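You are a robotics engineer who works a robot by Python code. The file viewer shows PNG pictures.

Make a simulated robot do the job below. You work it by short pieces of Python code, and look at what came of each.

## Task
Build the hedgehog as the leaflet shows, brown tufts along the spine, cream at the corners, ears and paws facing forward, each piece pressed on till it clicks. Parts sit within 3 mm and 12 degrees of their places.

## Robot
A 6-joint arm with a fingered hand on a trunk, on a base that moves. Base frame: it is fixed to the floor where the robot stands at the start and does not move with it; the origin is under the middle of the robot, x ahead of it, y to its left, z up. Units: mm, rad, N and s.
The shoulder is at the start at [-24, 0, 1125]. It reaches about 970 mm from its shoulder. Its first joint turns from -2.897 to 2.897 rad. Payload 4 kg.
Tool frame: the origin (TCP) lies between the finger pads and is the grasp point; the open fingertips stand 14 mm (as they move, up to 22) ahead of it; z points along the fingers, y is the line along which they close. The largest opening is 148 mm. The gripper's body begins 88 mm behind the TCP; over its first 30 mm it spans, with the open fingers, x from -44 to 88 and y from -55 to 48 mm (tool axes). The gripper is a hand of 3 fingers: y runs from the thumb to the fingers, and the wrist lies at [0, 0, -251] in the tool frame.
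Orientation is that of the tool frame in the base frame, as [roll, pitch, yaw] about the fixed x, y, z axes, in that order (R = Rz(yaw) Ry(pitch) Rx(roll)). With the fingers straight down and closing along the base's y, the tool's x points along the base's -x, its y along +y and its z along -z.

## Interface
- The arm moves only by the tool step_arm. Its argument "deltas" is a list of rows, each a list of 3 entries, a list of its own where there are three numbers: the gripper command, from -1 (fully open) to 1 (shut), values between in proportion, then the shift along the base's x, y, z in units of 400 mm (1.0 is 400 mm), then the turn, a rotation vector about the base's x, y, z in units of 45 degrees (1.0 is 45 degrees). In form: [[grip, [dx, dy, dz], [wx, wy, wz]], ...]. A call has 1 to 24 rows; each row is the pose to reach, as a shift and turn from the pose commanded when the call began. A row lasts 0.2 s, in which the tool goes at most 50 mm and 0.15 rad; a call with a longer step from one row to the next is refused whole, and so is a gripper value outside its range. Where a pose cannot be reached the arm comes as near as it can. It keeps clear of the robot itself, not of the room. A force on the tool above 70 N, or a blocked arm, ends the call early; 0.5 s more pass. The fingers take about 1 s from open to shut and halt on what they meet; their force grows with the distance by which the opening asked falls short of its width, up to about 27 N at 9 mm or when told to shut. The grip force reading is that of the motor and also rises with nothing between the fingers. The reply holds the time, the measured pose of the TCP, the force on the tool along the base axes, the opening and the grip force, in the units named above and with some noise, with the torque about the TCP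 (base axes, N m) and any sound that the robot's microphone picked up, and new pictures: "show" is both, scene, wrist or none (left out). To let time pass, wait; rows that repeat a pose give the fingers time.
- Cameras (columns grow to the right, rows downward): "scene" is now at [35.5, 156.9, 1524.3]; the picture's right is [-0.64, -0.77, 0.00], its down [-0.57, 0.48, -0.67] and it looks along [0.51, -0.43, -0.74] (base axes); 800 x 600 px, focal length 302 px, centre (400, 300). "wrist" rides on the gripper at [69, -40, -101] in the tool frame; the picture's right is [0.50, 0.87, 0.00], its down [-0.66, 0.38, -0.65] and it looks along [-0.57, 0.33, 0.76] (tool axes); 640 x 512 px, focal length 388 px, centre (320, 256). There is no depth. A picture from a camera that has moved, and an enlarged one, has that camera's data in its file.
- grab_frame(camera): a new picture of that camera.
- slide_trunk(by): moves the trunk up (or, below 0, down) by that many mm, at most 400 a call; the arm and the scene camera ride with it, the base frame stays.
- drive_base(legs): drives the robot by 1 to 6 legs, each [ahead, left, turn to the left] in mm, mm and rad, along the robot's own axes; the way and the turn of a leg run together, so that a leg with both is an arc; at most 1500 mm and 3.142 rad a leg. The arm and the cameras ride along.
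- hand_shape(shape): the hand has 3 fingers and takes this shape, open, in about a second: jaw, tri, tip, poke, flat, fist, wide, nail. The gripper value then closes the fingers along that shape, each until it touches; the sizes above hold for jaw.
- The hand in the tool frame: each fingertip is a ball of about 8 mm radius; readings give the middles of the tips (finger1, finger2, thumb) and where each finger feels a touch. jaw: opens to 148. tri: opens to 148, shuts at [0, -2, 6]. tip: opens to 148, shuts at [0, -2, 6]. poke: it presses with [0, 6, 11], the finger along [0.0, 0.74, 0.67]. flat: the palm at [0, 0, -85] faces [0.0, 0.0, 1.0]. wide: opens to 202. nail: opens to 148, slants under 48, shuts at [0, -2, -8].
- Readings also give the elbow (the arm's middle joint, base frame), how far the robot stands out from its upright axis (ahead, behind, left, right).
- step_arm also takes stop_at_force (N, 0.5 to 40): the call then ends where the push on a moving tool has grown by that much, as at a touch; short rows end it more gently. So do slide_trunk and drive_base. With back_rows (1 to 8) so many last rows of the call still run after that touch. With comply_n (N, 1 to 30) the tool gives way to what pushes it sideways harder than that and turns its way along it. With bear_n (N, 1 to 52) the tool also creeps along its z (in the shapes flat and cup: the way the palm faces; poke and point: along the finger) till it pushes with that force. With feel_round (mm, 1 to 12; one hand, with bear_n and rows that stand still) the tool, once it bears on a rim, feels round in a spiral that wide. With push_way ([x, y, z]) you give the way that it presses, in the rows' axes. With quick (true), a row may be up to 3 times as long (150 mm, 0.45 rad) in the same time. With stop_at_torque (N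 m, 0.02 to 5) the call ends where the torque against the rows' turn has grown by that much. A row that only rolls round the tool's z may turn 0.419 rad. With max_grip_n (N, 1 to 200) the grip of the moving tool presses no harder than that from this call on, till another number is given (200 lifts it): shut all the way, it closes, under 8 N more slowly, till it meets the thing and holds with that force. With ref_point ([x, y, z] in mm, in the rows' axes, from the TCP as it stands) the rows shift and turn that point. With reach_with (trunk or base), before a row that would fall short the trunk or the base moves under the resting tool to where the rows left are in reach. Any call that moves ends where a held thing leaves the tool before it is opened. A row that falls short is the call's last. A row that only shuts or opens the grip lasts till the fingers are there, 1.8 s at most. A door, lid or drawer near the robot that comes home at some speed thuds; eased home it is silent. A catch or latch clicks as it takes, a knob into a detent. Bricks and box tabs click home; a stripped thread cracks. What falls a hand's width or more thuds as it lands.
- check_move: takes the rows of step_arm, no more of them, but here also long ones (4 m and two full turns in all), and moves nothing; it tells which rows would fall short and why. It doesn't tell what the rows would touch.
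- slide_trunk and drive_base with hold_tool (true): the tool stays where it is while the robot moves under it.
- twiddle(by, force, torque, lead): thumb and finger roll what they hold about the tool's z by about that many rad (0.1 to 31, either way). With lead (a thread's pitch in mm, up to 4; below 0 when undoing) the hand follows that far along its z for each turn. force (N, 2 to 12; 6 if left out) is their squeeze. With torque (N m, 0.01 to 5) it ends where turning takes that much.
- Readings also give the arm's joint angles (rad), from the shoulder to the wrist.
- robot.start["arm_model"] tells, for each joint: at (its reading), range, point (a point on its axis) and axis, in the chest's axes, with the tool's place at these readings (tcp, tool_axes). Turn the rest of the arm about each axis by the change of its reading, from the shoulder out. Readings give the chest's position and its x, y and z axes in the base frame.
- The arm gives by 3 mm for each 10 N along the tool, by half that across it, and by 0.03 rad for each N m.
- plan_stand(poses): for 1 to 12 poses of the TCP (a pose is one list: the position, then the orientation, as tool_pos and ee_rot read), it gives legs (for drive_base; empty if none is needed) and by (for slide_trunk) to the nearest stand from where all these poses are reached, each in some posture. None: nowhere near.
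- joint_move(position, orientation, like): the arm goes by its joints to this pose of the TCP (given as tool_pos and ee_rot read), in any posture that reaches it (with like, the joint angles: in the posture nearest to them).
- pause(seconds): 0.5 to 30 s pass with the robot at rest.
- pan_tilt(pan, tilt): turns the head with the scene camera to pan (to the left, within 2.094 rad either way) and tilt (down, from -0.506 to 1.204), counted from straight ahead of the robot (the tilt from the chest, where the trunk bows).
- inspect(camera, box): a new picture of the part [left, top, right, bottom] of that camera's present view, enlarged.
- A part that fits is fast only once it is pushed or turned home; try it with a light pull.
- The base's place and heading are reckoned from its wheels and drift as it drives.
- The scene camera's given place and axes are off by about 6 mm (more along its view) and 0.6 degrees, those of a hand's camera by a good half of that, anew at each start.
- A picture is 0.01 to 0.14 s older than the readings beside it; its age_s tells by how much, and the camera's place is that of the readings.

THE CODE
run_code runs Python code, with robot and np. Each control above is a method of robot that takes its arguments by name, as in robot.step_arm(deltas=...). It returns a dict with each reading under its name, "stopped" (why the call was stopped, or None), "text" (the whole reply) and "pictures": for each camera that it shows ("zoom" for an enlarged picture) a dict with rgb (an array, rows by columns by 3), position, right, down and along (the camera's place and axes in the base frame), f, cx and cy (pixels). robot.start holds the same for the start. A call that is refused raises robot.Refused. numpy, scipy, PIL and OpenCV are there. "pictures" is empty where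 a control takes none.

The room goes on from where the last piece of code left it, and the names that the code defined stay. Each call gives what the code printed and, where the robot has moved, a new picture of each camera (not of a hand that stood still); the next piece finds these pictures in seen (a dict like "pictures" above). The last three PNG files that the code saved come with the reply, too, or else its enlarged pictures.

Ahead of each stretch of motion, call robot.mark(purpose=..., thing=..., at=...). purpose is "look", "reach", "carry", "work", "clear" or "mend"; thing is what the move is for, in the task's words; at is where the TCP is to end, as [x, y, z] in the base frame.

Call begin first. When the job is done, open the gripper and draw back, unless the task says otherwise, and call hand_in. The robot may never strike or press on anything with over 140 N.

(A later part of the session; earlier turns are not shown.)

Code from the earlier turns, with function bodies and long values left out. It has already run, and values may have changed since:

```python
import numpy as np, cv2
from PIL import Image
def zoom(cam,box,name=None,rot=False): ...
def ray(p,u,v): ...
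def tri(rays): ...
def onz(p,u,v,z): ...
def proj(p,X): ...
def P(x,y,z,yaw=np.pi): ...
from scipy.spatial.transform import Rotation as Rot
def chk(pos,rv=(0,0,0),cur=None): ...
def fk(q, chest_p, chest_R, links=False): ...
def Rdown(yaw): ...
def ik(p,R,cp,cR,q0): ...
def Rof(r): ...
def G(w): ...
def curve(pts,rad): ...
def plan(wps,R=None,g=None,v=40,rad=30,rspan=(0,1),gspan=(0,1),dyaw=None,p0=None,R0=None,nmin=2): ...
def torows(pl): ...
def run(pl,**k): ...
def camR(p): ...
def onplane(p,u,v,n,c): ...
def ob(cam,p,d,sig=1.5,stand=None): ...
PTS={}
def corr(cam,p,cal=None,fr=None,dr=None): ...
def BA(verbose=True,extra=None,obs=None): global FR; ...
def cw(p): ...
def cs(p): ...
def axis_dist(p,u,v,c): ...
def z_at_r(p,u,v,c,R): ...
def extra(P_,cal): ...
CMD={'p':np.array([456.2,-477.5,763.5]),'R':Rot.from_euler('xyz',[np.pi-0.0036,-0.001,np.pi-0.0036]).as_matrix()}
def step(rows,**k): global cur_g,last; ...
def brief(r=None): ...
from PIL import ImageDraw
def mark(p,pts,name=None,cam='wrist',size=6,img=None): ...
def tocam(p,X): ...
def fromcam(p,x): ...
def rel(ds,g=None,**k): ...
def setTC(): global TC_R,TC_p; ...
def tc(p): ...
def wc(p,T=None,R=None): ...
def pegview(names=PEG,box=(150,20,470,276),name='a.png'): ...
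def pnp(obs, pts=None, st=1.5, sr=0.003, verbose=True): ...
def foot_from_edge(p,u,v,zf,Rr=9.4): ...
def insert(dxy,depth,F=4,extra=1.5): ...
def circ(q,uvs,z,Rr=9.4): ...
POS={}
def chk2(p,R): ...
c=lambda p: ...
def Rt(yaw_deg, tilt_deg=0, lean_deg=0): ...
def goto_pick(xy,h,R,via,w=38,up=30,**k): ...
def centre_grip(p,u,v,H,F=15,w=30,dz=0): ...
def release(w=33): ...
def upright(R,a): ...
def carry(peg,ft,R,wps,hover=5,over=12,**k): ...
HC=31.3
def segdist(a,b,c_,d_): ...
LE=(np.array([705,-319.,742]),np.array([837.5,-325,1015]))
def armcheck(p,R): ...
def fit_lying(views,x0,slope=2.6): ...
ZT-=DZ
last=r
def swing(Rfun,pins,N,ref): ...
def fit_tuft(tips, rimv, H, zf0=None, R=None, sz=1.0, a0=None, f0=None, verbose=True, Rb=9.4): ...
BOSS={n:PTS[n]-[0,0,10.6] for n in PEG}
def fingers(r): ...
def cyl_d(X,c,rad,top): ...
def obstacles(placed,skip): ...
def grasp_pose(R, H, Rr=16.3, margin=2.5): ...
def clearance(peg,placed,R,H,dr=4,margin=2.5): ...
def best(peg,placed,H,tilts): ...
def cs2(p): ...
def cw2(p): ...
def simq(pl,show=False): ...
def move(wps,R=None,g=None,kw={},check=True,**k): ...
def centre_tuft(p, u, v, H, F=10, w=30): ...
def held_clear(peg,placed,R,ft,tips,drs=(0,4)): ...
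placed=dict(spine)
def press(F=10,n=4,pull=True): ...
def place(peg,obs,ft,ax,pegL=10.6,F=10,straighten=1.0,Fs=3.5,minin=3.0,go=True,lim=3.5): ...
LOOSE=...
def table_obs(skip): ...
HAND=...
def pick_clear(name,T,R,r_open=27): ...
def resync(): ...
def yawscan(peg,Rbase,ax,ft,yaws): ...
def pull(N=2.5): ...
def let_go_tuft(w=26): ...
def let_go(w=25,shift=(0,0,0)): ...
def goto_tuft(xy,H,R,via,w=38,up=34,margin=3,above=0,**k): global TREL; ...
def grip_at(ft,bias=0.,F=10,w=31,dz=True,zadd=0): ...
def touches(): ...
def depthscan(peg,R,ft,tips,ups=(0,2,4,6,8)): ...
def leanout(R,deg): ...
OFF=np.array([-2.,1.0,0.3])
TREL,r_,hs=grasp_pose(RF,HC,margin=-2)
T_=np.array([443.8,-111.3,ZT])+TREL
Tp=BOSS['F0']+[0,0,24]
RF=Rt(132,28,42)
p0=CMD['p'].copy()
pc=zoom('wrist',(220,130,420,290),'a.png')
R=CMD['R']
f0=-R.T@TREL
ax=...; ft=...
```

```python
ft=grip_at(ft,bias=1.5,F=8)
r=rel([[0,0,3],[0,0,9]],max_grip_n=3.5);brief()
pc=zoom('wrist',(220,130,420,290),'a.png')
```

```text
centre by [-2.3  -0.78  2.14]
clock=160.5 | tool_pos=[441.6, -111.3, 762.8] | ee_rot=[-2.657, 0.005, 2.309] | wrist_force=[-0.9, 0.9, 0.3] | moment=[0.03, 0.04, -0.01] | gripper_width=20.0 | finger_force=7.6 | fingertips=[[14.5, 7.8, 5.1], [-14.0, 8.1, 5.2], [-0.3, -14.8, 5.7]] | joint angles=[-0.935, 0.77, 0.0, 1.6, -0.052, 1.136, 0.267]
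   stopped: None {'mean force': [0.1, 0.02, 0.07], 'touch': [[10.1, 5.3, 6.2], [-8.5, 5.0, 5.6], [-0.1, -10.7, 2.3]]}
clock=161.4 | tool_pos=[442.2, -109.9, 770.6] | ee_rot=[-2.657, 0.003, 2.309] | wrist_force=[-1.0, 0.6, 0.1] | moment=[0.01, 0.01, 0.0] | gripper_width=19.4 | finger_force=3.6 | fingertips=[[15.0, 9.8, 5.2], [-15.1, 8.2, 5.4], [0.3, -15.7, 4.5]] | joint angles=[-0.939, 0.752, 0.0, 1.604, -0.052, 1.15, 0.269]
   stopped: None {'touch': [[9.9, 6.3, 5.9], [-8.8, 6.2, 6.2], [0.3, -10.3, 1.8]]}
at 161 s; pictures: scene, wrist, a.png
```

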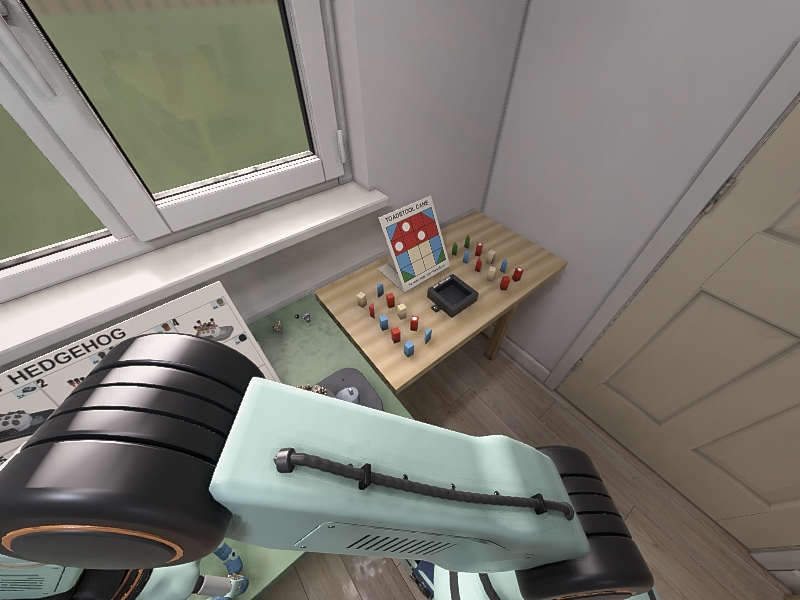

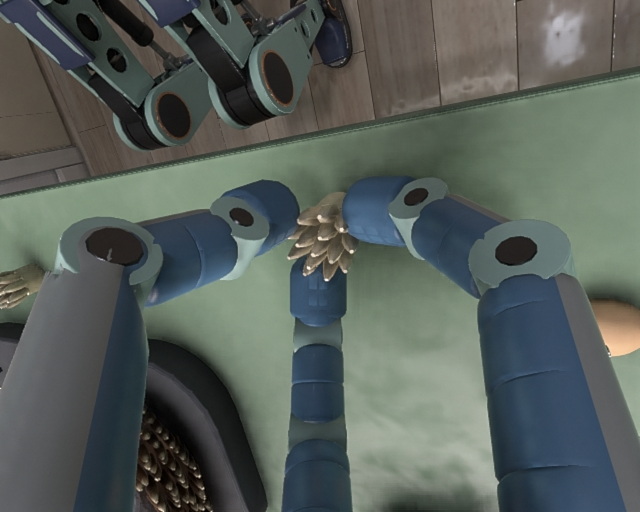

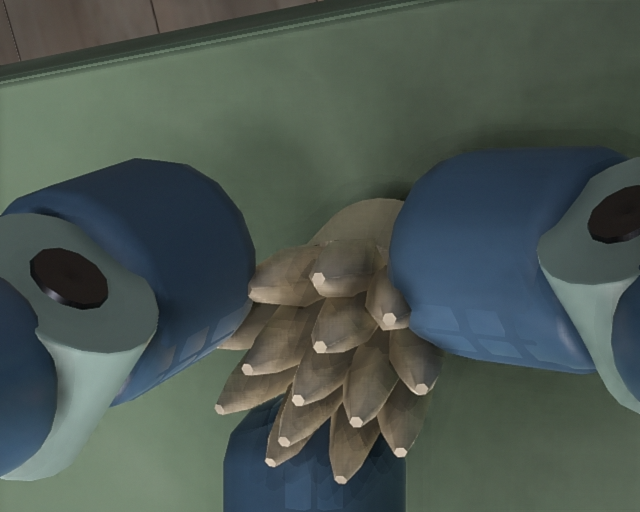

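```python
ft,ax=fit_tuft((pc,(298,400),[(320,347),(248,369),(284,441),(356,421)],[(389,320),(319,279),(220,408),(271,461),(340,479),(401,452),(421,389)]),(pc,[(385,198),(360,203),(335,217),(402,201)],[]),HC,a0=ax,f0=ft,sz=4)
RU=upright(CMD['R'],ax)
print('lean',np.degrees(np.arccos(-RU[2,2])),np.degrees(np.arctan2(-RU[1,2],-RU[0,2])))
for dy in (-10,-5,0,5,10):
  for lo in (0,2.5):
    R_=leanout(upright(Rot.from_rotvec([0,0,np.radians(dy)]).as_matrix()@CMD['R'],ax),lo)
    print(dy,lo,depthscan('F0',R_,ft,last['fingertips'],ups=(0,3)))
```

```text
foot(tool) [ 1.59  8.88 23.03] expected [-0.   12.04 22.46] axis tool [-0.   -0.37 -0.93] world [0.08 0.07 0.99] tilt deg 6.0 rms 0.61
lean 22.00561871705994 42.15111352999536
-10 0 [(0, 1.5, 'M0'), (3, 1.9, 'M0')]
-10 2.5 [(0, 2.0, 'M0'), (3, 2.5, 'M0')]
-5 0 [(0, 1.2, 'M1'), (3, 2.7, 'M1')]
-5 2.5 [(0, 3.5, 'M1'), (3, 4.2, 'F1')]
0 0 [(0, 1.2, 'M1'), (3, 2.3, 'F1')]
0 2.5 [(0, 2.3, 'F1'), (3, 2.6, 'F1')]
5 0 [(0, 0.1, 'F1'), (3, 0.5, 'F1')]
5 2.5 [(0, 0.6, 'F1'), (3, 1.0, 'F1')]
10 0 [(0, -1.8, 'F1'), (3, -1.3, 'F1')]
10 2.5 [(0, -1.1, 'F1'), (3, -0.5, 'F1')]
at 161 s; pictures: none, as the robot has not moved
```

```python
RP=leanout(upright(Rot.from_rotvec([0,0,np.radians(-3)]).as_matrix()@CMD['R'],ax),1.0)
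p0=CMD['p'].copy()
r=carry('F0',ft,RP,[p0+[5,-5,50],np.array([590,-215,900.])],hover=5,over=28,rad=25,rspan=(0.1,0.8))
pc=zoom('wrist',(220,130,420,290),'c.png')
pn=pegview(['F0','F0b','M0t','N0t','F1t','M1t','PF','PN'],(160,90,480,346),'a.png')
```

```text
rows 12 max err 0.0 min|q6| 1.17 q4 max 1.62 q7 -0.08 0.26 max step 0.07 end [-0.51  0.56  0.    1.53 -0.16  1.29 -0.08]
clock=164.3 | tool_pos=[625.0, -270.9, 857.2] | ee_rot=[-2.741, 0.004, 2.257] | wrist_force=[-1.0, 0.0, 0.1] | moment=[-0.04, 0.0, -0.01] | gripper_width=20.1 | finger_force=3.0 | fingertips=[[15.0, 9.8, 5.2], [-15.1, 8.2, 5.4], [0.3, -15.7, 4.5]] | joint angles=[-0.511, 0.562, 0.0, 1.534, -0.164, 1.281, -0.077]
   stopped: None {'touch': [[9.8, 6.0, 6.5], [-9.4, 4.8, 5.6], [-0.8, -9.9, 1.5]]}
at 164 s; pictures: scene, wrist, c.png, a.png
```

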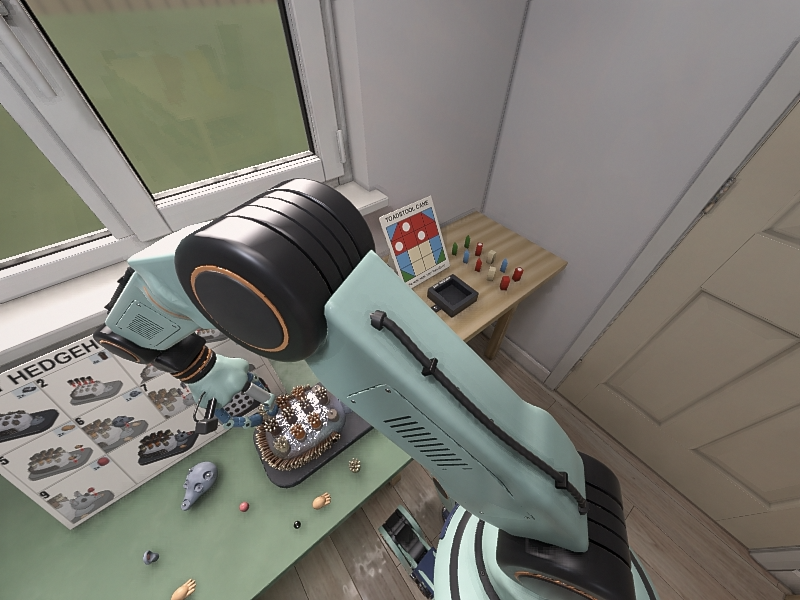

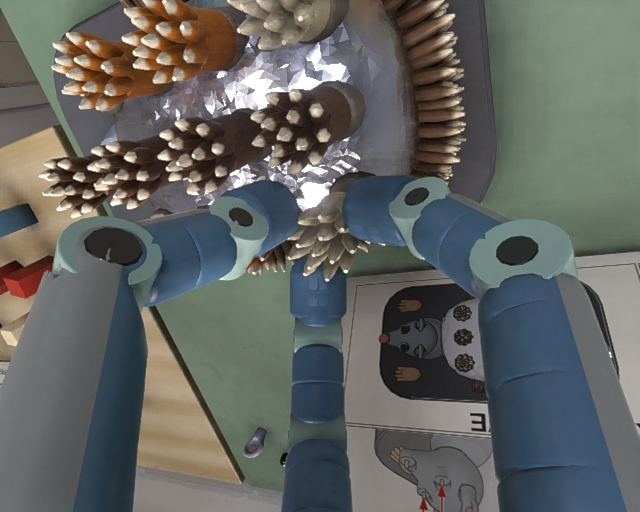

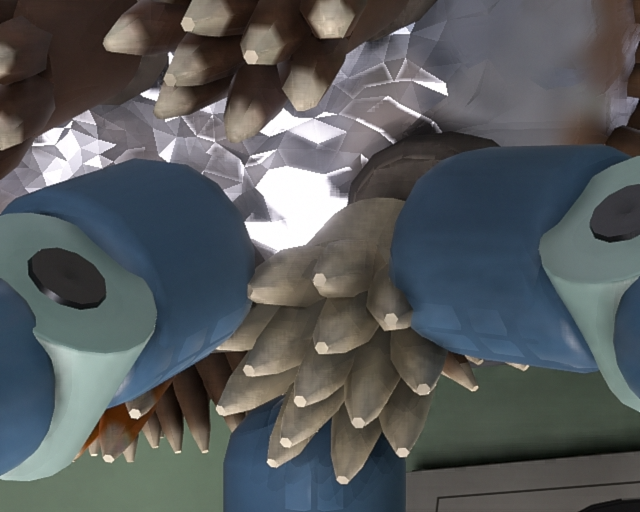

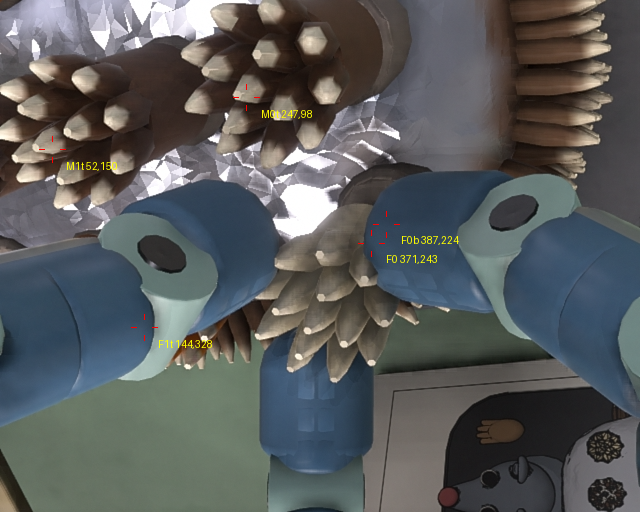

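```python
NM=['M0t','M1t','M2t','M3t','N0t','N1t','N2t','F1t','F2t','N0b','M0b','PN','PF','neck','N3','F3']
pa=pegview(NM,(150,80,330,224),'a.png')
pb=pegview(NM,(120,0,300,144),'b.png')
pd=pegview(NM,(20,90,200,234),'c.png')
```

```text
at 164 s; pictures: a.png, b.png, c.png
```

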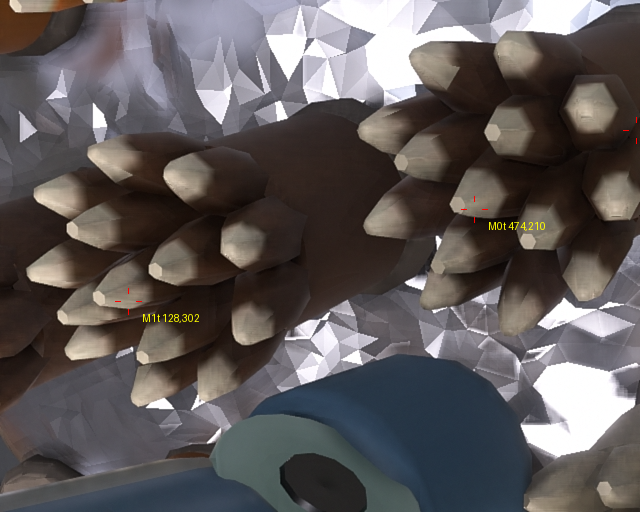

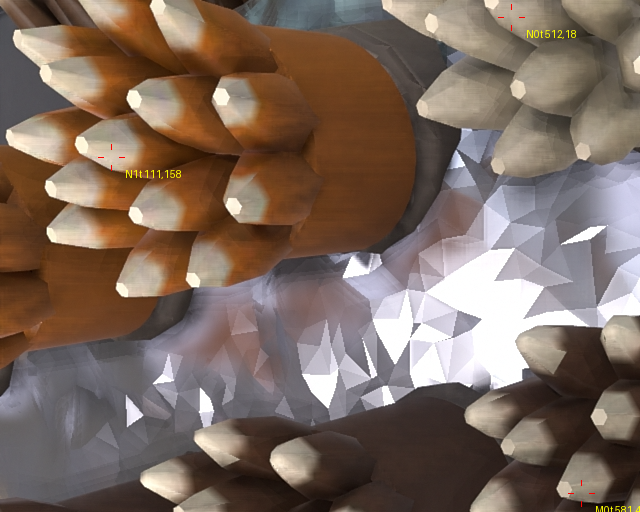

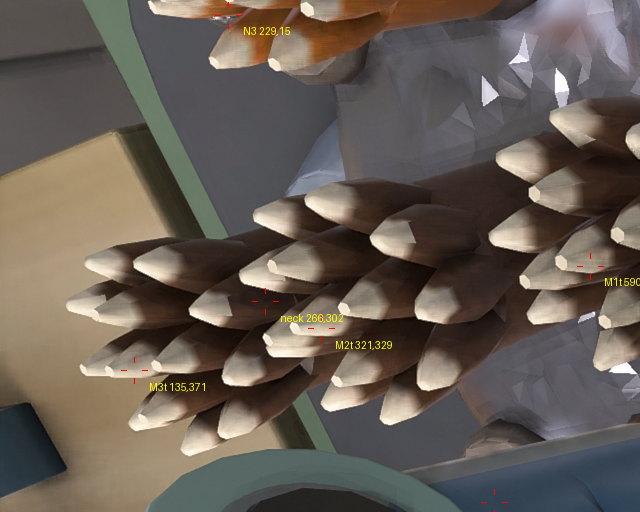

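```python
obs=[(pa,{'M0t':(457,204),'M1t':(98,298)}),(pb,{'N1t':(81,145),'N0t':(493,3)}),(pd,{'M2t':(294,326),'M3t':(109,370)})]
place('F0',obs,ft,ax,go=False)
T,R=pnp(obs,st=2.,sr=0.005,verbose=False)
def ringview(p,T,R,rings,name):
    q=wc(p,T,R);im=Image.fromarray(p['rgb']);d=ImageDraw.Draw(im)
    for c_,rad,col in rings:
        for a in np.linspace(0,2*np.pi,48,endpoint=False):
            u,v=proj(q,c_+rad*np.array([np.cos(a),np.sin(a),0]));d.ellipse([u-1,v-1,u+1,v+1],fill=col)
    im.save(name)
pe=zoom('wrist',(290,150,400,238))
ringview(pe,T,R,[(BOSS['F0'],9.0,(255,0,0)),(BOSS['F0']-[0,0,2.5],11.,(0,255,0)),(T+R@ft,9.4,(255,255,0))],'a.png')
Image.fromarray(pe['rgb']).save('b.png')
```

```text
pnp dT [ 0.93  0.11 -2.89] dR [-1.4   3.83  1.26] res px [-2.51  0.93  4.83  0.85  1.81 -0.23 -1.96 -1.51 -0.28  0.77 -1.76 -0.76]
to peg [-0.84 -0.08 -2.12] OFF now [-2.93  0.89  3.19]
at 164 s; pictures: a.png, b.png
```

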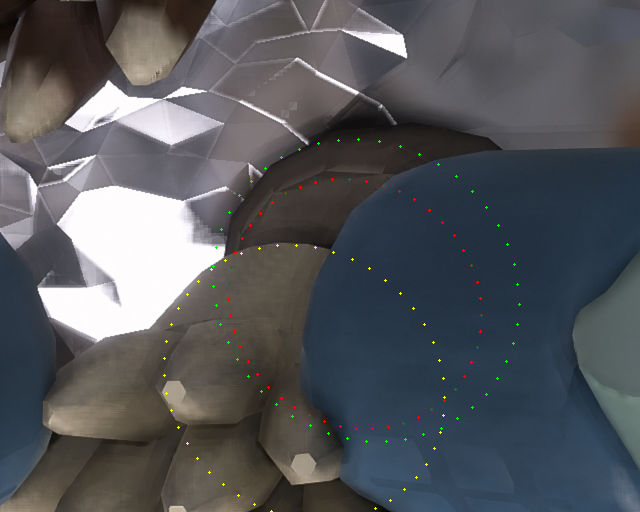

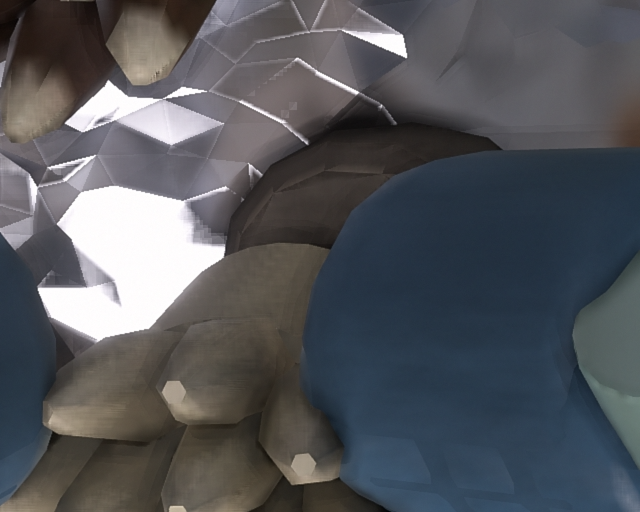

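```python
h=place('F0',obs,ft,ax,straighten=0,F=8);print(h)
pc=zoom('wrist',(220,130,420,290),'a.png')
```

```text
pnp dT [ 0.93  0.11 -2.89] dR [-1.4   3.83  1.26] res px [-2.51  0.93  4.83  0.85  1.81 -0.23 -1.96 -1.51 -0.28  0.77 -1.76 -0.76]
to peg [-0.84 -0.08 -2.12] OFF now [-2.93  0.89  3.19]
clock=166.2 | tool_pos=[624.7, -271.5, 846.2] | ee_rot=[-2.742, 0.005, 2.257] | wrist_force=[-1.0, -1.0, 1.1] | moment=[0.0, 0.0, -0.02] | gripper_width=20.1 | finger_force=4.2 | fingertips=[[15.4, 8.7, 5.0], [-13.5, 8.3, 5.7], [0.3, -15.7, 4.5]] | joint angles=[-0.511, 0.579, 0.0, 1.543, -0.166, 1.255, -0.073]
   stopped: None {'touch': [[10.1, 5.2, 6.3], [-9.3, 4.5, 5.5], [0.9, -11.0, 2.0]], 'heard': 'snap'}
went 11.0 of 12.7
pull [0.03, -0.11, -2.57] [0.1, -0.4, -2.4] [624.4, -271.5, 846.4] None 20.0 None
snap
at 167 s; pictures: scene, wrist, a.png
```

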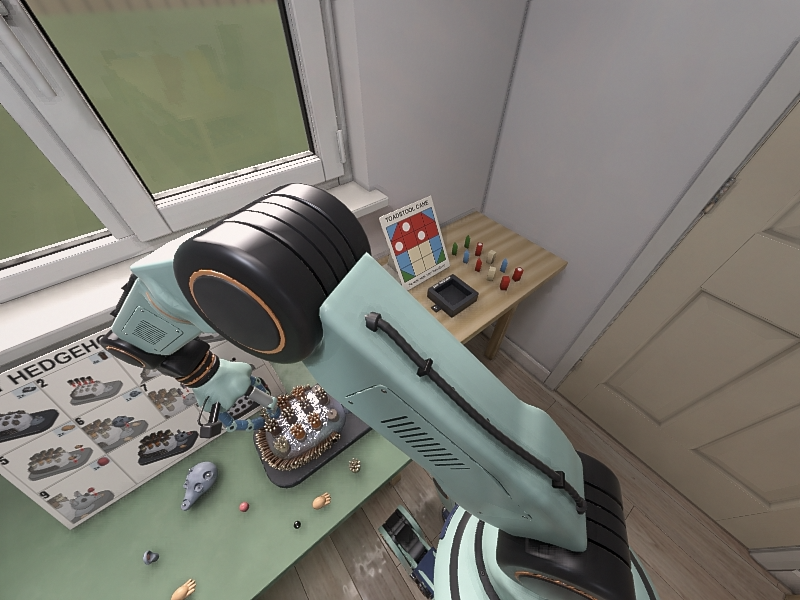

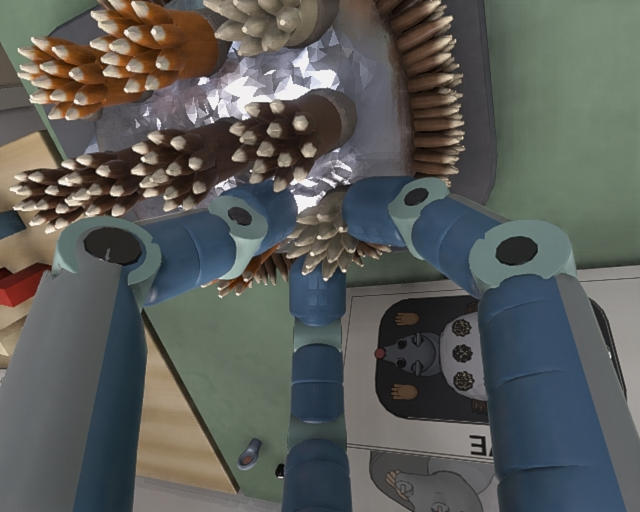

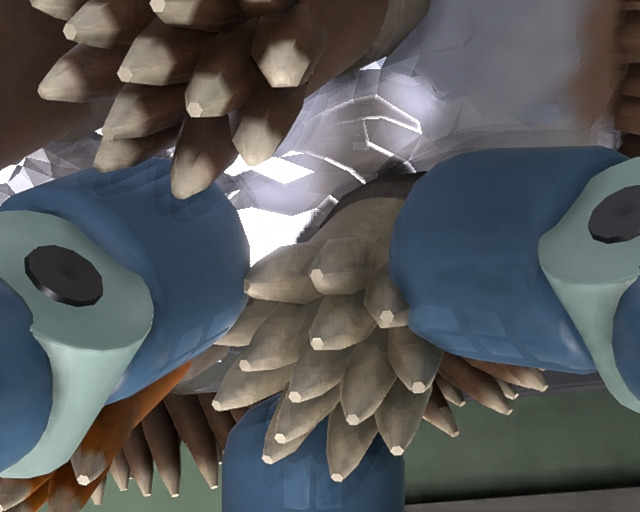

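```python
placed['F0']=HC;LOOSE.pop('cD');PTS['F0t']=BOSS['F0']+[0,0,HC]
let_go(26,(1.2,1.2,1.5))
print(LE,HAND.shape)
for yw,ld in ((105,255),(110,260),(120,270)):
    RF=Rt(yw,28,ld)
    TREL,r_,hs=grasp_pose(RF,HC,margin=-2);T_=np.r_[POS['cC'],ZT]+TREL
    print(yw,ld,pick_clear('cC',T_,RF));chk2(T_,RF)
Tp=BOSS['F3']+[0,0,24];chk2(Tp,Rt(162,22,312))
```

```text
clock=168.4 | tool_pos=[626.4, -269.7, 848.4] | ee_rot=[-2.741, 0.005, 2.257] | wrist_force=[-0.1, 0.5, -0.6] | moment=[-0.03, -0.01, -0.01] | gripper_width=25.9 | finger_force=0.1 | fingertips=[[18.4, 10.3, 6.2], [-17.4, 10.1, 5.9], [0.3, -20.3, 5.8]] | joint angles=[-0.513, 0.578, 0.0, 1.534, -0.164, 1.265, -0.073]
(array([ 705., -319.,  742.]), array([ 837.5, -325. , 1015. ])) (40, 3)
105 255 ([(20.3, 'eye2'), (42.3, 'ear2'), (156.9, 'body')], np.float64(5.1))
110 260 ([(23.9, 'eye2'), (37.2, 'ear2'), (159.0, 'body')], np.float64(5.1))
120 270 ([(26.8, 'ear2'), (31.4, 'eye2'), (165.4, 'body')], np.float64(5.1))
at 168 s; pictures: scene, wrist
```

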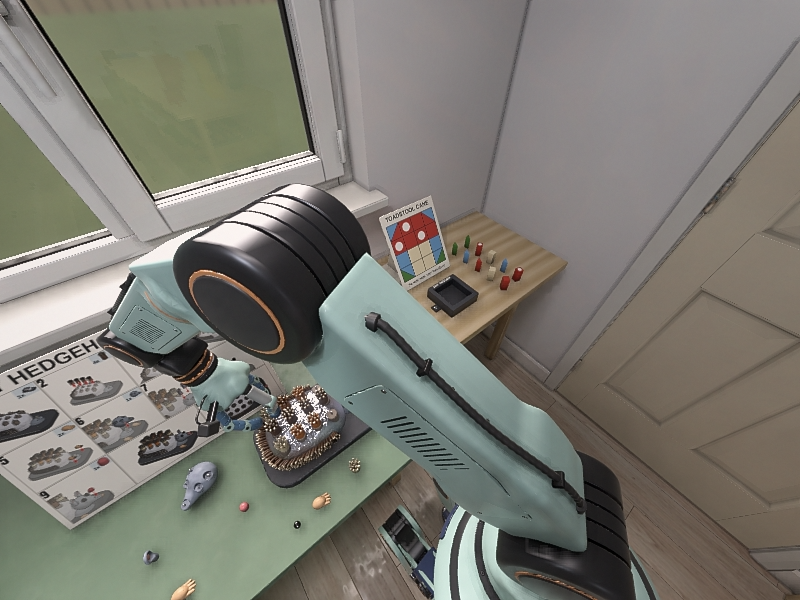

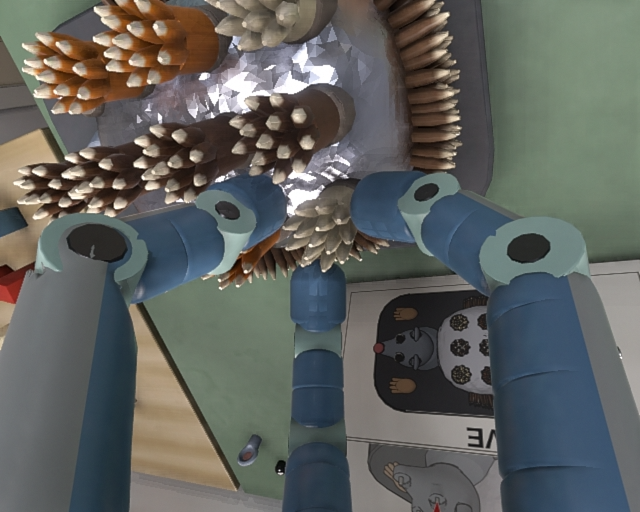

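```python
def leaf_d(X):
    a,b=LE;d=(b-a)/np.linalg.norm(b-a);n=np.array([-d[2],0,d[0]])  # n points to the front/up
    f=np.maximum((X-a)@n,0);y=np.maximum(-325-X[:,1],0);z=np.maximum(X[:,2]-1015,0)
    return np.sqrt(f**2+y**2+z**2)
th_=np.linspace(0,2*np.pi,16,endpoint=False)
CLOUD=np.vstack([HAND,fingers(27).reshape(-1,3)]+[np.c_[55*np.cos(th_),55*np.sin(th_),np.full(16,z)] for z in (-150,-200,-250,-300)]+[np.array([[69,-40,-101]])+25*np.array(s) for s in ([1,0,0],[0,-1,0],[0,1,0],[0,0,-1],[0,0,1],[.87,-.5,0])])
def pathclear(pl):
    out=[]
    for g,d,r_ in pl:
        X=CLOUD@(r_.as_matrix()@CMD['R']).T+CMD['p']-OFF+d
        out.append(int(leaf_d(X).min()))
    print('leaflet',out)
RF=Rt(110,28,260);TREL,r_,hs=grasp_pose(RF,HC,margin=-2);T_=np.r_[POS['cC'],ZT]+OFF+TREL
p0=CMD['p'].copy()
via=[p0+[1,1,52],np.array([650,-410,910.]),np.array([800,-425,860.])]
pl=plan(via+[T_+[0,0,59],T_],RF,G(38),p0=p0,R0=CMD['R'],rad=25,rspan=(0.08,0.6),gspan=(0.2,0.6));simq(pl);pathclear(pl)
print([ (CMD['p']+d).round(0).tolist() for g,d,r_ in pl])
print(chk2(T_,RF));print(chk2(BOSS['F3']+[0,0,24],Rt(162,22,312)));armcheck(BOSS['F3']+[0,0,24],Rt(162,22,312))
```

```text
rows 18 max err 0.0 min|q6| 0.91 q4 max 1.85 q7 -0.86 -0.08 max step 0.17 end [ 0.04  0.96  0.    1.01  0.6   1.   -0.72]
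leaflet [75, 80, 88, 94, 95, 108, 127, 107, 80, 65, 65, 59, 46, 35, 31, 31, 31, 31]
[[625.0, -270.0, 855.0], [625.0, -270.0, 867.0], [626.0, -271.0, 886.0], [629.0, -290.0, 902.0], [635.0, -321.0, 904.0], [641.0, -358.0, 906.0], [649.0, -395.0, 909.0], [678.0, -413.0, 901.0], [714.0, -416.0, 889.0], [750.0, -420.0, 877.0], [786.0, -423.0, 865.0], [820.0, -416.0, 851.0], [852.0, -403.0, 836.0], [878.0, -392.0, 821.0], [887.0, -389.0, 799.0], [887.0, -389.0, 780.0], [887.0, -389.0, 767.0], [887.0, -389.0, 761.0]]
every row is in reach
every row is in reach
q [-0.07  0.38  0.    1.89  0.36  0.95 -1.43] err 0.0 wrist [ 682.15 -443.25 1075.53] forearm-leaflet 204 hand-leaflet 132
at 168 s; pictures: scene, wrist
```

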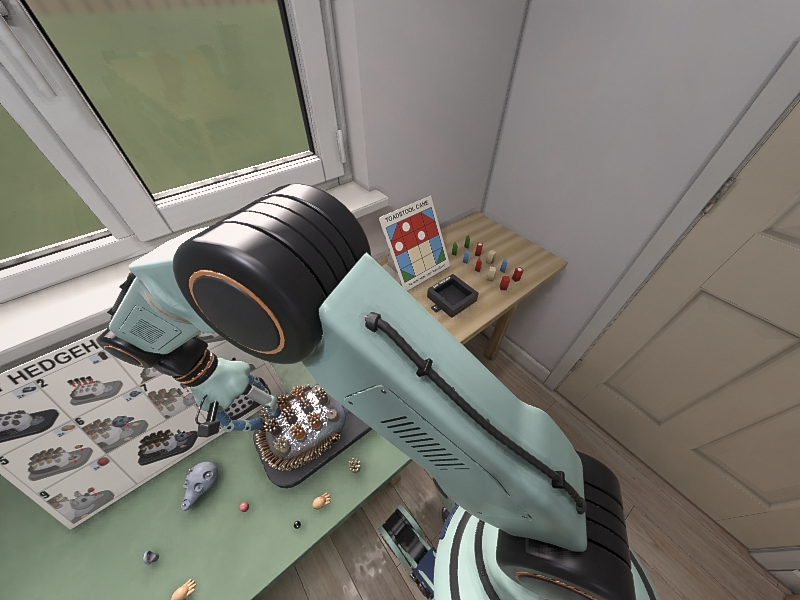

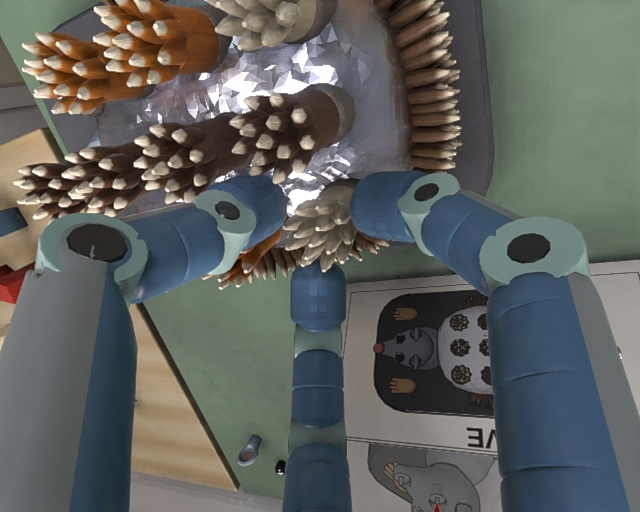

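```python
r=goto_tuft(POS['cC'],HC,RF,via,margin=-2,above=2,rad=25,rspan=(0.08,0.6),gspan=(0.2,0.6))
pc=zoom('wrist',(220,130,420,290),'a.png')
```

```text
rows 18 max err 0.0 min|q6| 0.91 q4 max 1.85 q7 -0.86 -0.08 max step 0.17 end [ 0.04  0.96  0.    1.01  0.59  1.   -0.72]
clock=172.5 | tool_pos=[888.3, -387.8, 761.7] | ee_rot=[2.876, -0.418, 1.978] | wrist_force=[0.1, -0.4, -0.3] | moment=[0.03, 0.0, 0.01] | gripper_width=38.2 | finger_force=0.1 | fingertips=[[23.0, 13.1, 5.8], [-22.7, 12.7, 6.1], [0.2, -27.3, 6.4]] | joint angles=[0.04, 0.96, 0.0, 1.011, 0.599, 0.993, -0.723]
at 172 s; pictures: scene, wrist, a.png
```

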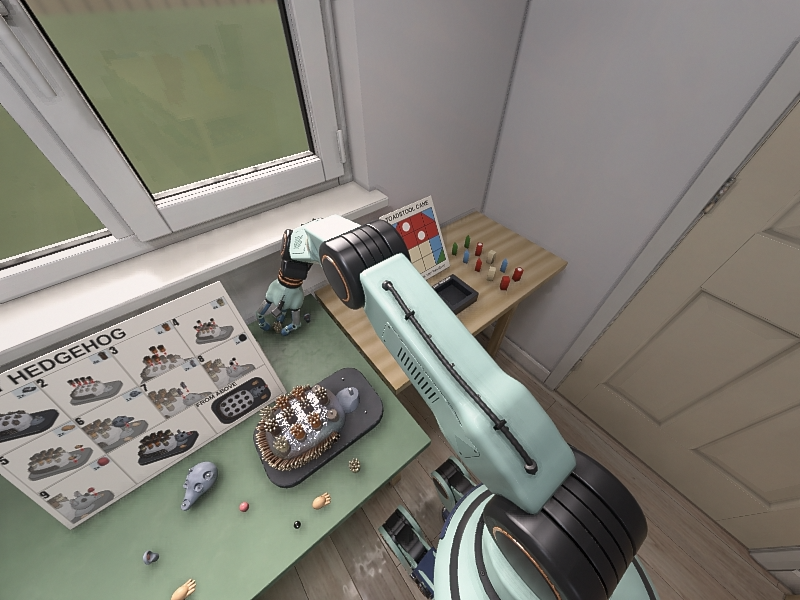

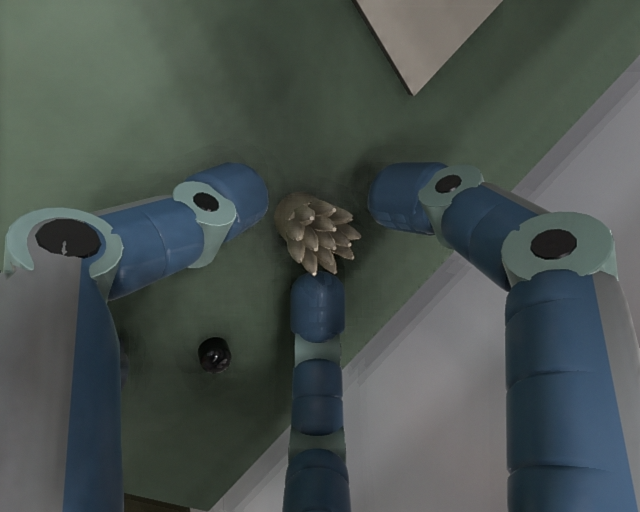

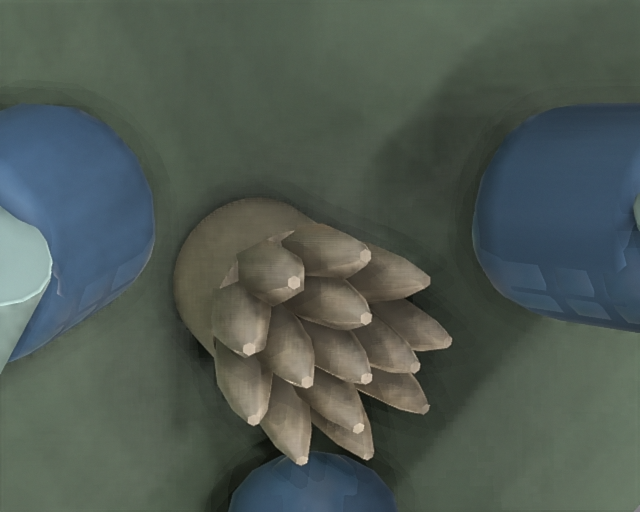

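```python
R=CMD['R'];f0=-R.T@(TREL+[0,0,1])
ft,ax=fit_tuft((pc,(366,378),[(365,318),(307,381),(358,427),(415,367)],[(294,283),(365,256),(428,280),(449,341),(426,408),(370,456),(302,461),(253,420),(249,349)]),(pc,[(255,197),(215,211),(185,243),(174,285),(187,325),(295,208)],[]),HC,f0=f0,sz=1.5)
print(R@ft+TREL)
viewV=(CMD['p'].copy(),CMD['R'].copy(),dict(last),ft.copy())
vV1=zoom('wrist',(160,312,268,398),'a.png')
sA=zoom('scene',(0,400,180,535),'b.png')
sB=zoom('scene',(120,330,300,465),'c.png')
```

```text
foot(tool) [-7.08 -4.84 24.01] expected [-9.69 -5.59 24.05] axis tool [ 0.41  0.24 -0.88] world [ 0. -0.  1.] tilt deg 0.2 rms 0.86
[-0.25  2.39  0.27]
at 172 s; pictures: a.png, b.png, c.png
```

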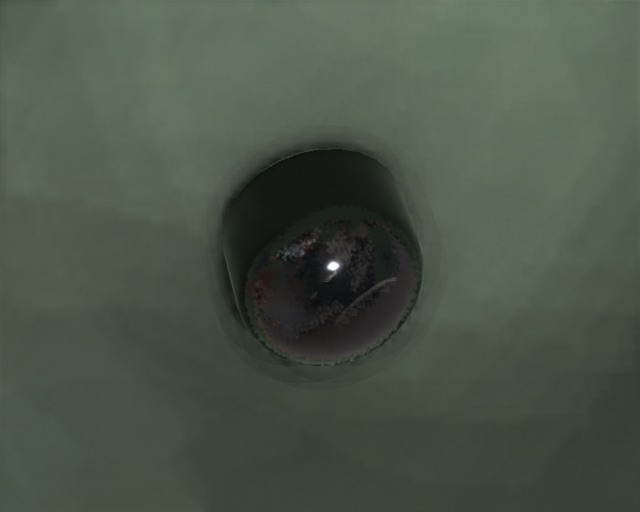

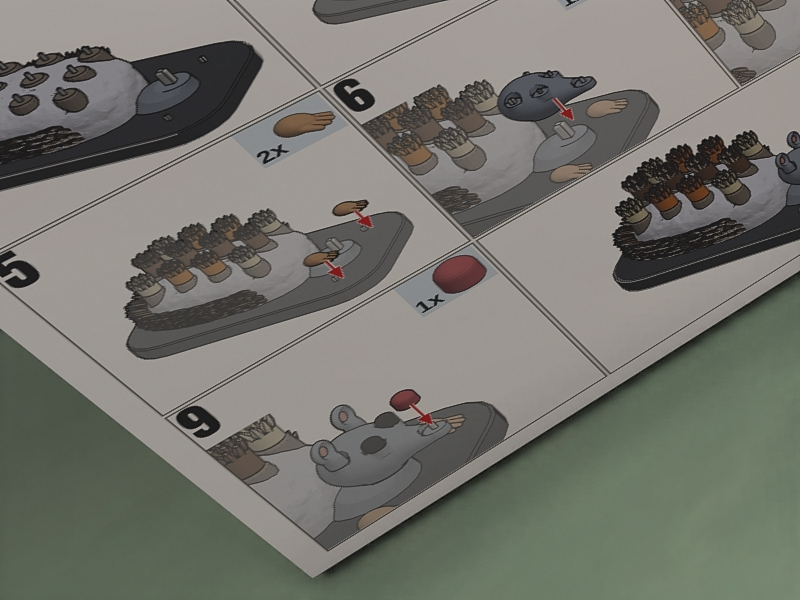

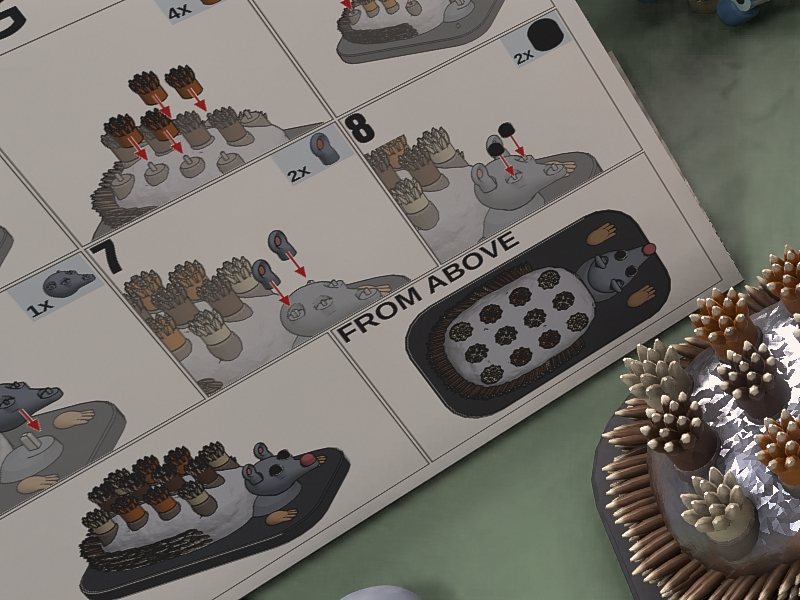

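```python
ft=grip_at(ft,bias=1.5,F=8)
r=rel([[0,0,3],[0,0,9]],max_grip_n=3.5);brief()
pc=zoom('wrist',(220,130,420,290),'a.png')
```

```text
centre by [0.01 3.87 0.27]
clock=174.5 | tool_pos=[888.3, -386.0, 763.0] | ee_rot=[2.876, -0.418, 1.978] | wrist_force=[-0.2, -0.2, -0.6] | moment=[0.01, 0.04, -0.01] | gripper_width=18.8 | finger_force=7.4 | fingertips=[[13.6, 8.6, 5.1], [-15.1, 9.3, 5.2], [0.2, -16.6, 6.3]] | joint angles=[0.035, 0.96, 0.0, 1.012, 0.597, 0.99, -0.717]
   stopped: None {'mean force': [0.16, -0.11, 0.19], 'touch': [[8.9, 4.0, 2.7], [-10.3, 5.1, 4.8], [-1.6, -11.2, 6.0]]}
clock=175.3 | tool_pos=[888.3, -385.4, 771.6] | ee_rot=[2.876, -0.416, 1.978] | wrist_force=[-0.1, 0.1, -0.6] | moment=[-0.02, -0.04, -0.01] | gripper_width=19.4 | finger_force=3.1 | fingertips=[[14.0, 8.0, 5.9], [-15.7, 9.3, 5.8], [0.2, -16.4, 6.6]] | joint angles=[0.035, 0.944, 0.0, 1.016, 0.593, 1.0, -0.71]
   stopped: None {'touch': [[9.0, 3.9, 4.1], [-11.0, 5.1, 6.5], [-1.0, -10.8, 6.0]]}
at 175 s; pictures: scene, wrist, a.png
```

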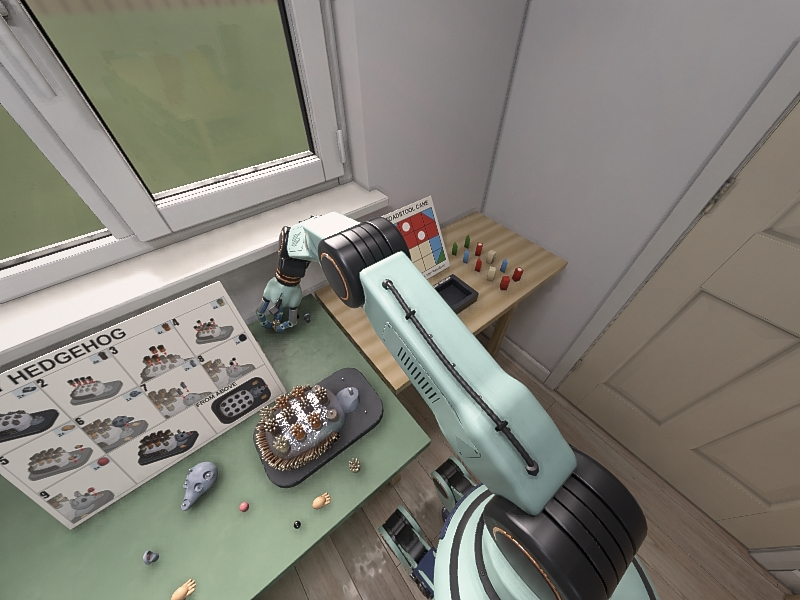

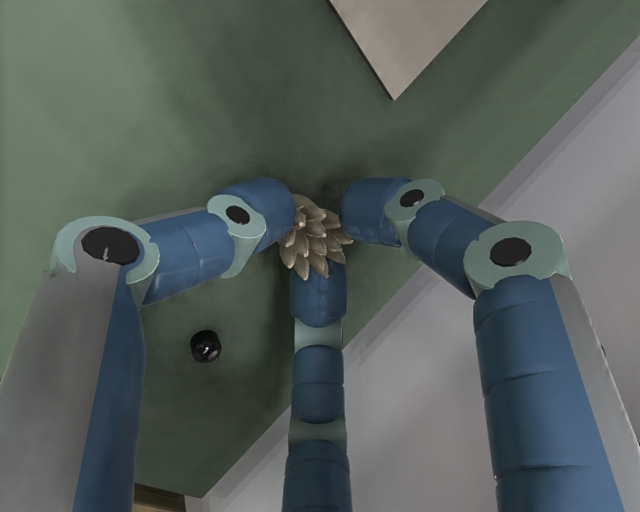

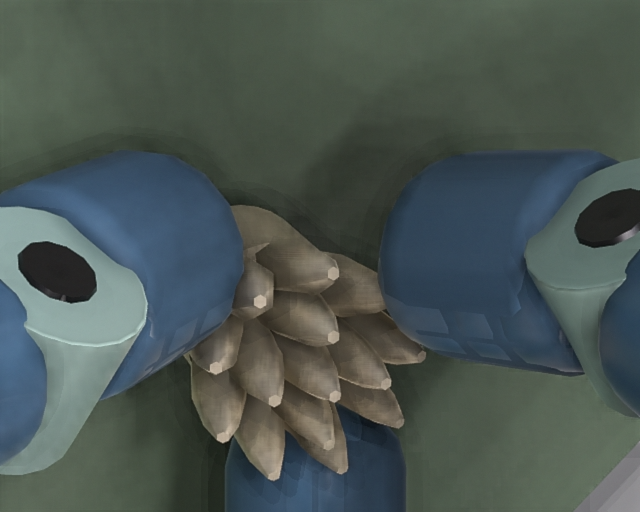

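```python
ft,ax=fit_tuft((pc,(334,397),[(333,337),(275,400),(328,445),(386,384)],[(260,301),(332,273),(421,355),(399,423),(341,470),(273,476),(224,436),(215,367)]),(pc,[(236,205),(258,207),(280,218),(300,233)],[]),HC,a0=ax,f0=ft,sz=4)
RU=upright(CMD['R'],ax)
print('lean',np.degrees(np.arccos(-RU[2,2])),np.degrees(np.arctan2(-RU[1,2],-RU[0,2])))
for dy in (42,47,52,57,62):
  for lo in (0,2.5):
    R_=leanout(upright(Rot.from_rotvec([0,0,np.radians(dy)]).as_matrix()@CMD['R'],ax),lo)
    print(dy,lo,depthscan('F3',R_,ft,last['fingertips'],ups=(0,3)))
```

```text
foot(tool) [-8.46 -6.09 23.34] expected [-10.43  -6.02  22.46] axis tool [ 0.37  0.21 -0.91] world [-0.01 -0.05  1.  ] tilt deg 3.0 rms 0.64
lean 25.022880218903847 -99.76875932697922
42 0 [(0, -0.4, 'F2'), (3, 0.1, 'F2')]
42 2.5 [(0, 0.3, 'F2'), (3, 0.9, 'F2')]
47 0 [(0, 1.3, 'F2'), (3, 1.7, 'F2')]
47 2.5 [(0, 1.8, 'F2'), (3, 2.2, 'F2')]
52 0 [(0, 3.0, 'F2'), (3, 3.3, 'F2')]
52 2.5 [(0, 3.3, 'F2'), (3, 3.7, 'F2')]
57 0 [(0, 3.2, 'M2'), (3, 3.6, 'M3')]
57 2.5 [(0, 3.7, 'M3'), (3, 4.0, 'M3')]
62 0 [(0, 1.3, 'M3'), (3, 1.8, 'M3')]
62 2.5 [(0, 2.0, 'M3'), (3, 2.5, 'M3')]
at 175 s; pictures: none, as the robot has not moved
```

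```python
RP=upright(Rot.from_rotvec([0,0,np.radians(54)]).as_matrix()@CMD['R'],ax)
OFF=np.array([-2.5,1.0,1.5])
p0=CMD['p'].copy()
wps=[p0+[-5,-5,50],np.array([780,-425,865.]),np.array([665,-410,892.])]
P_=PTS['F3']+OFF-RP@ft+[0,0,5]
pl=plan(wps+[P_+[0,0,26],P_],RP,p0=p0,R0=CMD['R'],rad=25,rspan=(0.2,0.85));simq(pl);pathclear(pl)
r=carry('F3',ft,RP,wps,hover=5,over=26,rad=25,rspan=(0.2,0.85))
pc=zoom('wrist',(220,130,420,290),'c.png')
NM=['M0t','M1t','M2t','M3t','N0t','N1t','N2t','F1t','F2t','F0t','F3b','N3b','PN','PF','neck','N3','F3']
pn=pegview(NM,(0,0,640,512),'a.png')
```

```text
rows 14 max err 0.0 min|q6| 1.02 q4 max 1.84 q7 -1.46 -0.69 max step 0.15 end [-0.06  0.37  0.    1.84  0.37  1.06 -1.46]
leaflet [28, 29, 32, 40, 50, 61, 68, 84, 94, 96, 97, 99, 95, 93]
rows 14 max err 0.0 min|q6| 1.02 q4 max 1.84 q7 -1.46 -0.69 max step 0.15 end [-0.06  0.37  0.    1.84  0.37  1.06 -1.46]
clock=178.4 | tool_pos=[617.6, -371.2, 860.2] | ee_rot=[2.913, -0.374, 2.901] | wrist_force=[0.3, 0.3, -0.5] | moment=[0.0, -0.05, 0.0] | gripper_width=19.1 | finger_force=3.2 | fingertips=[[14.1, 7.9, 4.6], [-15.7, 9.3, 5.8], [0.2, -16.4, 6.6]] | joint angles=[-0.065, 0.377, 0.0, 1.847, 0.368, 1.051, -1.456]
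   stopped: None {'touch': [[9.7, 4.4, 3.7], [-10.0, 4.8, 6.0], [-1.9, -10.9, 6.2]]}
at 178 s; pictures: scene, wrist, c.png, a.png
```

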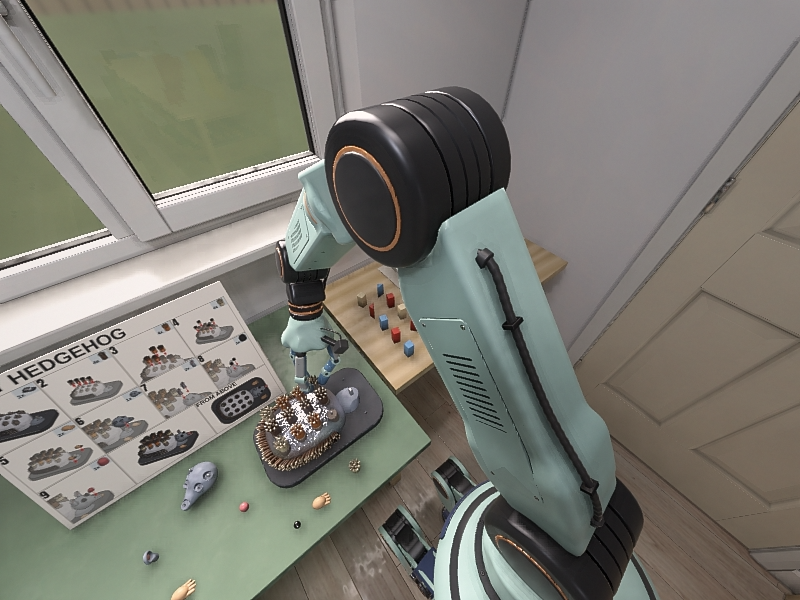

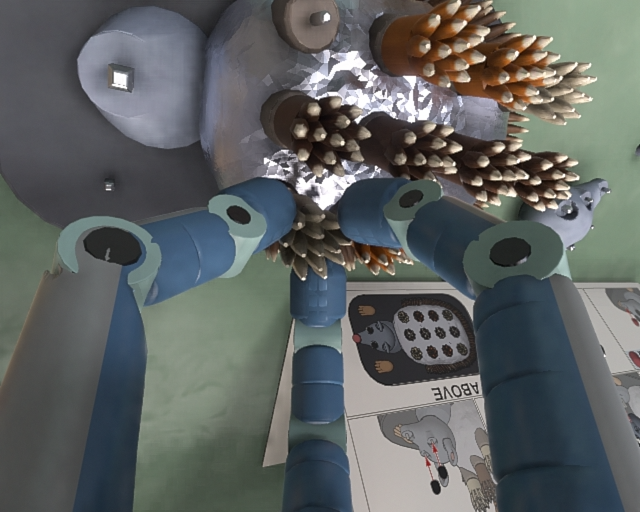

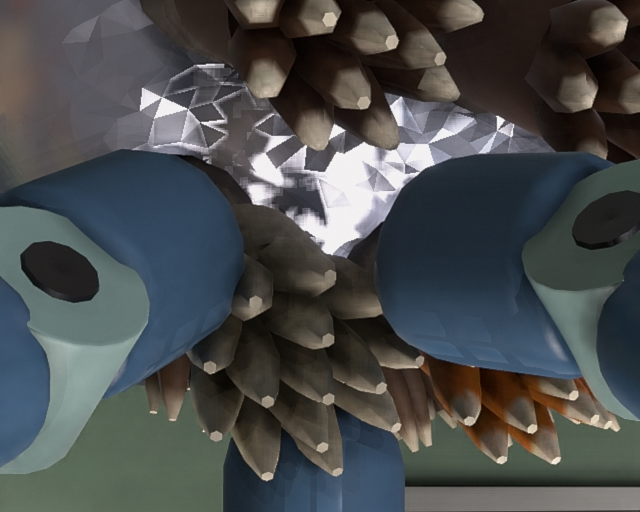

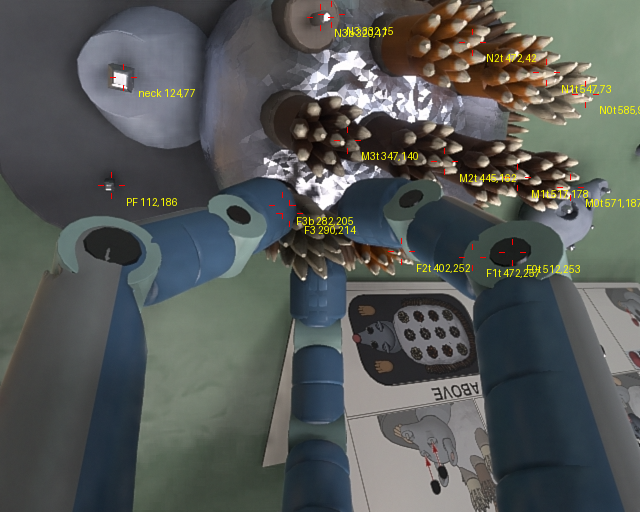

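```python
ft,ax=fit_tuft((pc,(328,399),[(327,340),(268,402),(322,447),(380,387)],[(255,304),(329,277),(417,360),(395,426),(337,471),(267,475),(216,436),(210,367)]),(pc,[(236,205),(258,206),(280,215),(302,232)],[]),HC,a0=ax,f0=ft,sz=1.5)
pa=pegview(NM,(40,50,220,194),'a.png')
pb=pegview(NM,(290,0,500,168),'b.png')
pd=zoom('wrist',(520,150,640,246),'c.png')
```

```text
foot(tool) [-8.52 -5.72 23.92] expected [-8.46 -6.09 23.34] axis tool [ 0.35  0.19 -0.92] world [ 0.02 -0.03  1.  ] tilt deg 1.9 rms 0.58
at 178 s; pictures: a.png, b.png, c.png
```

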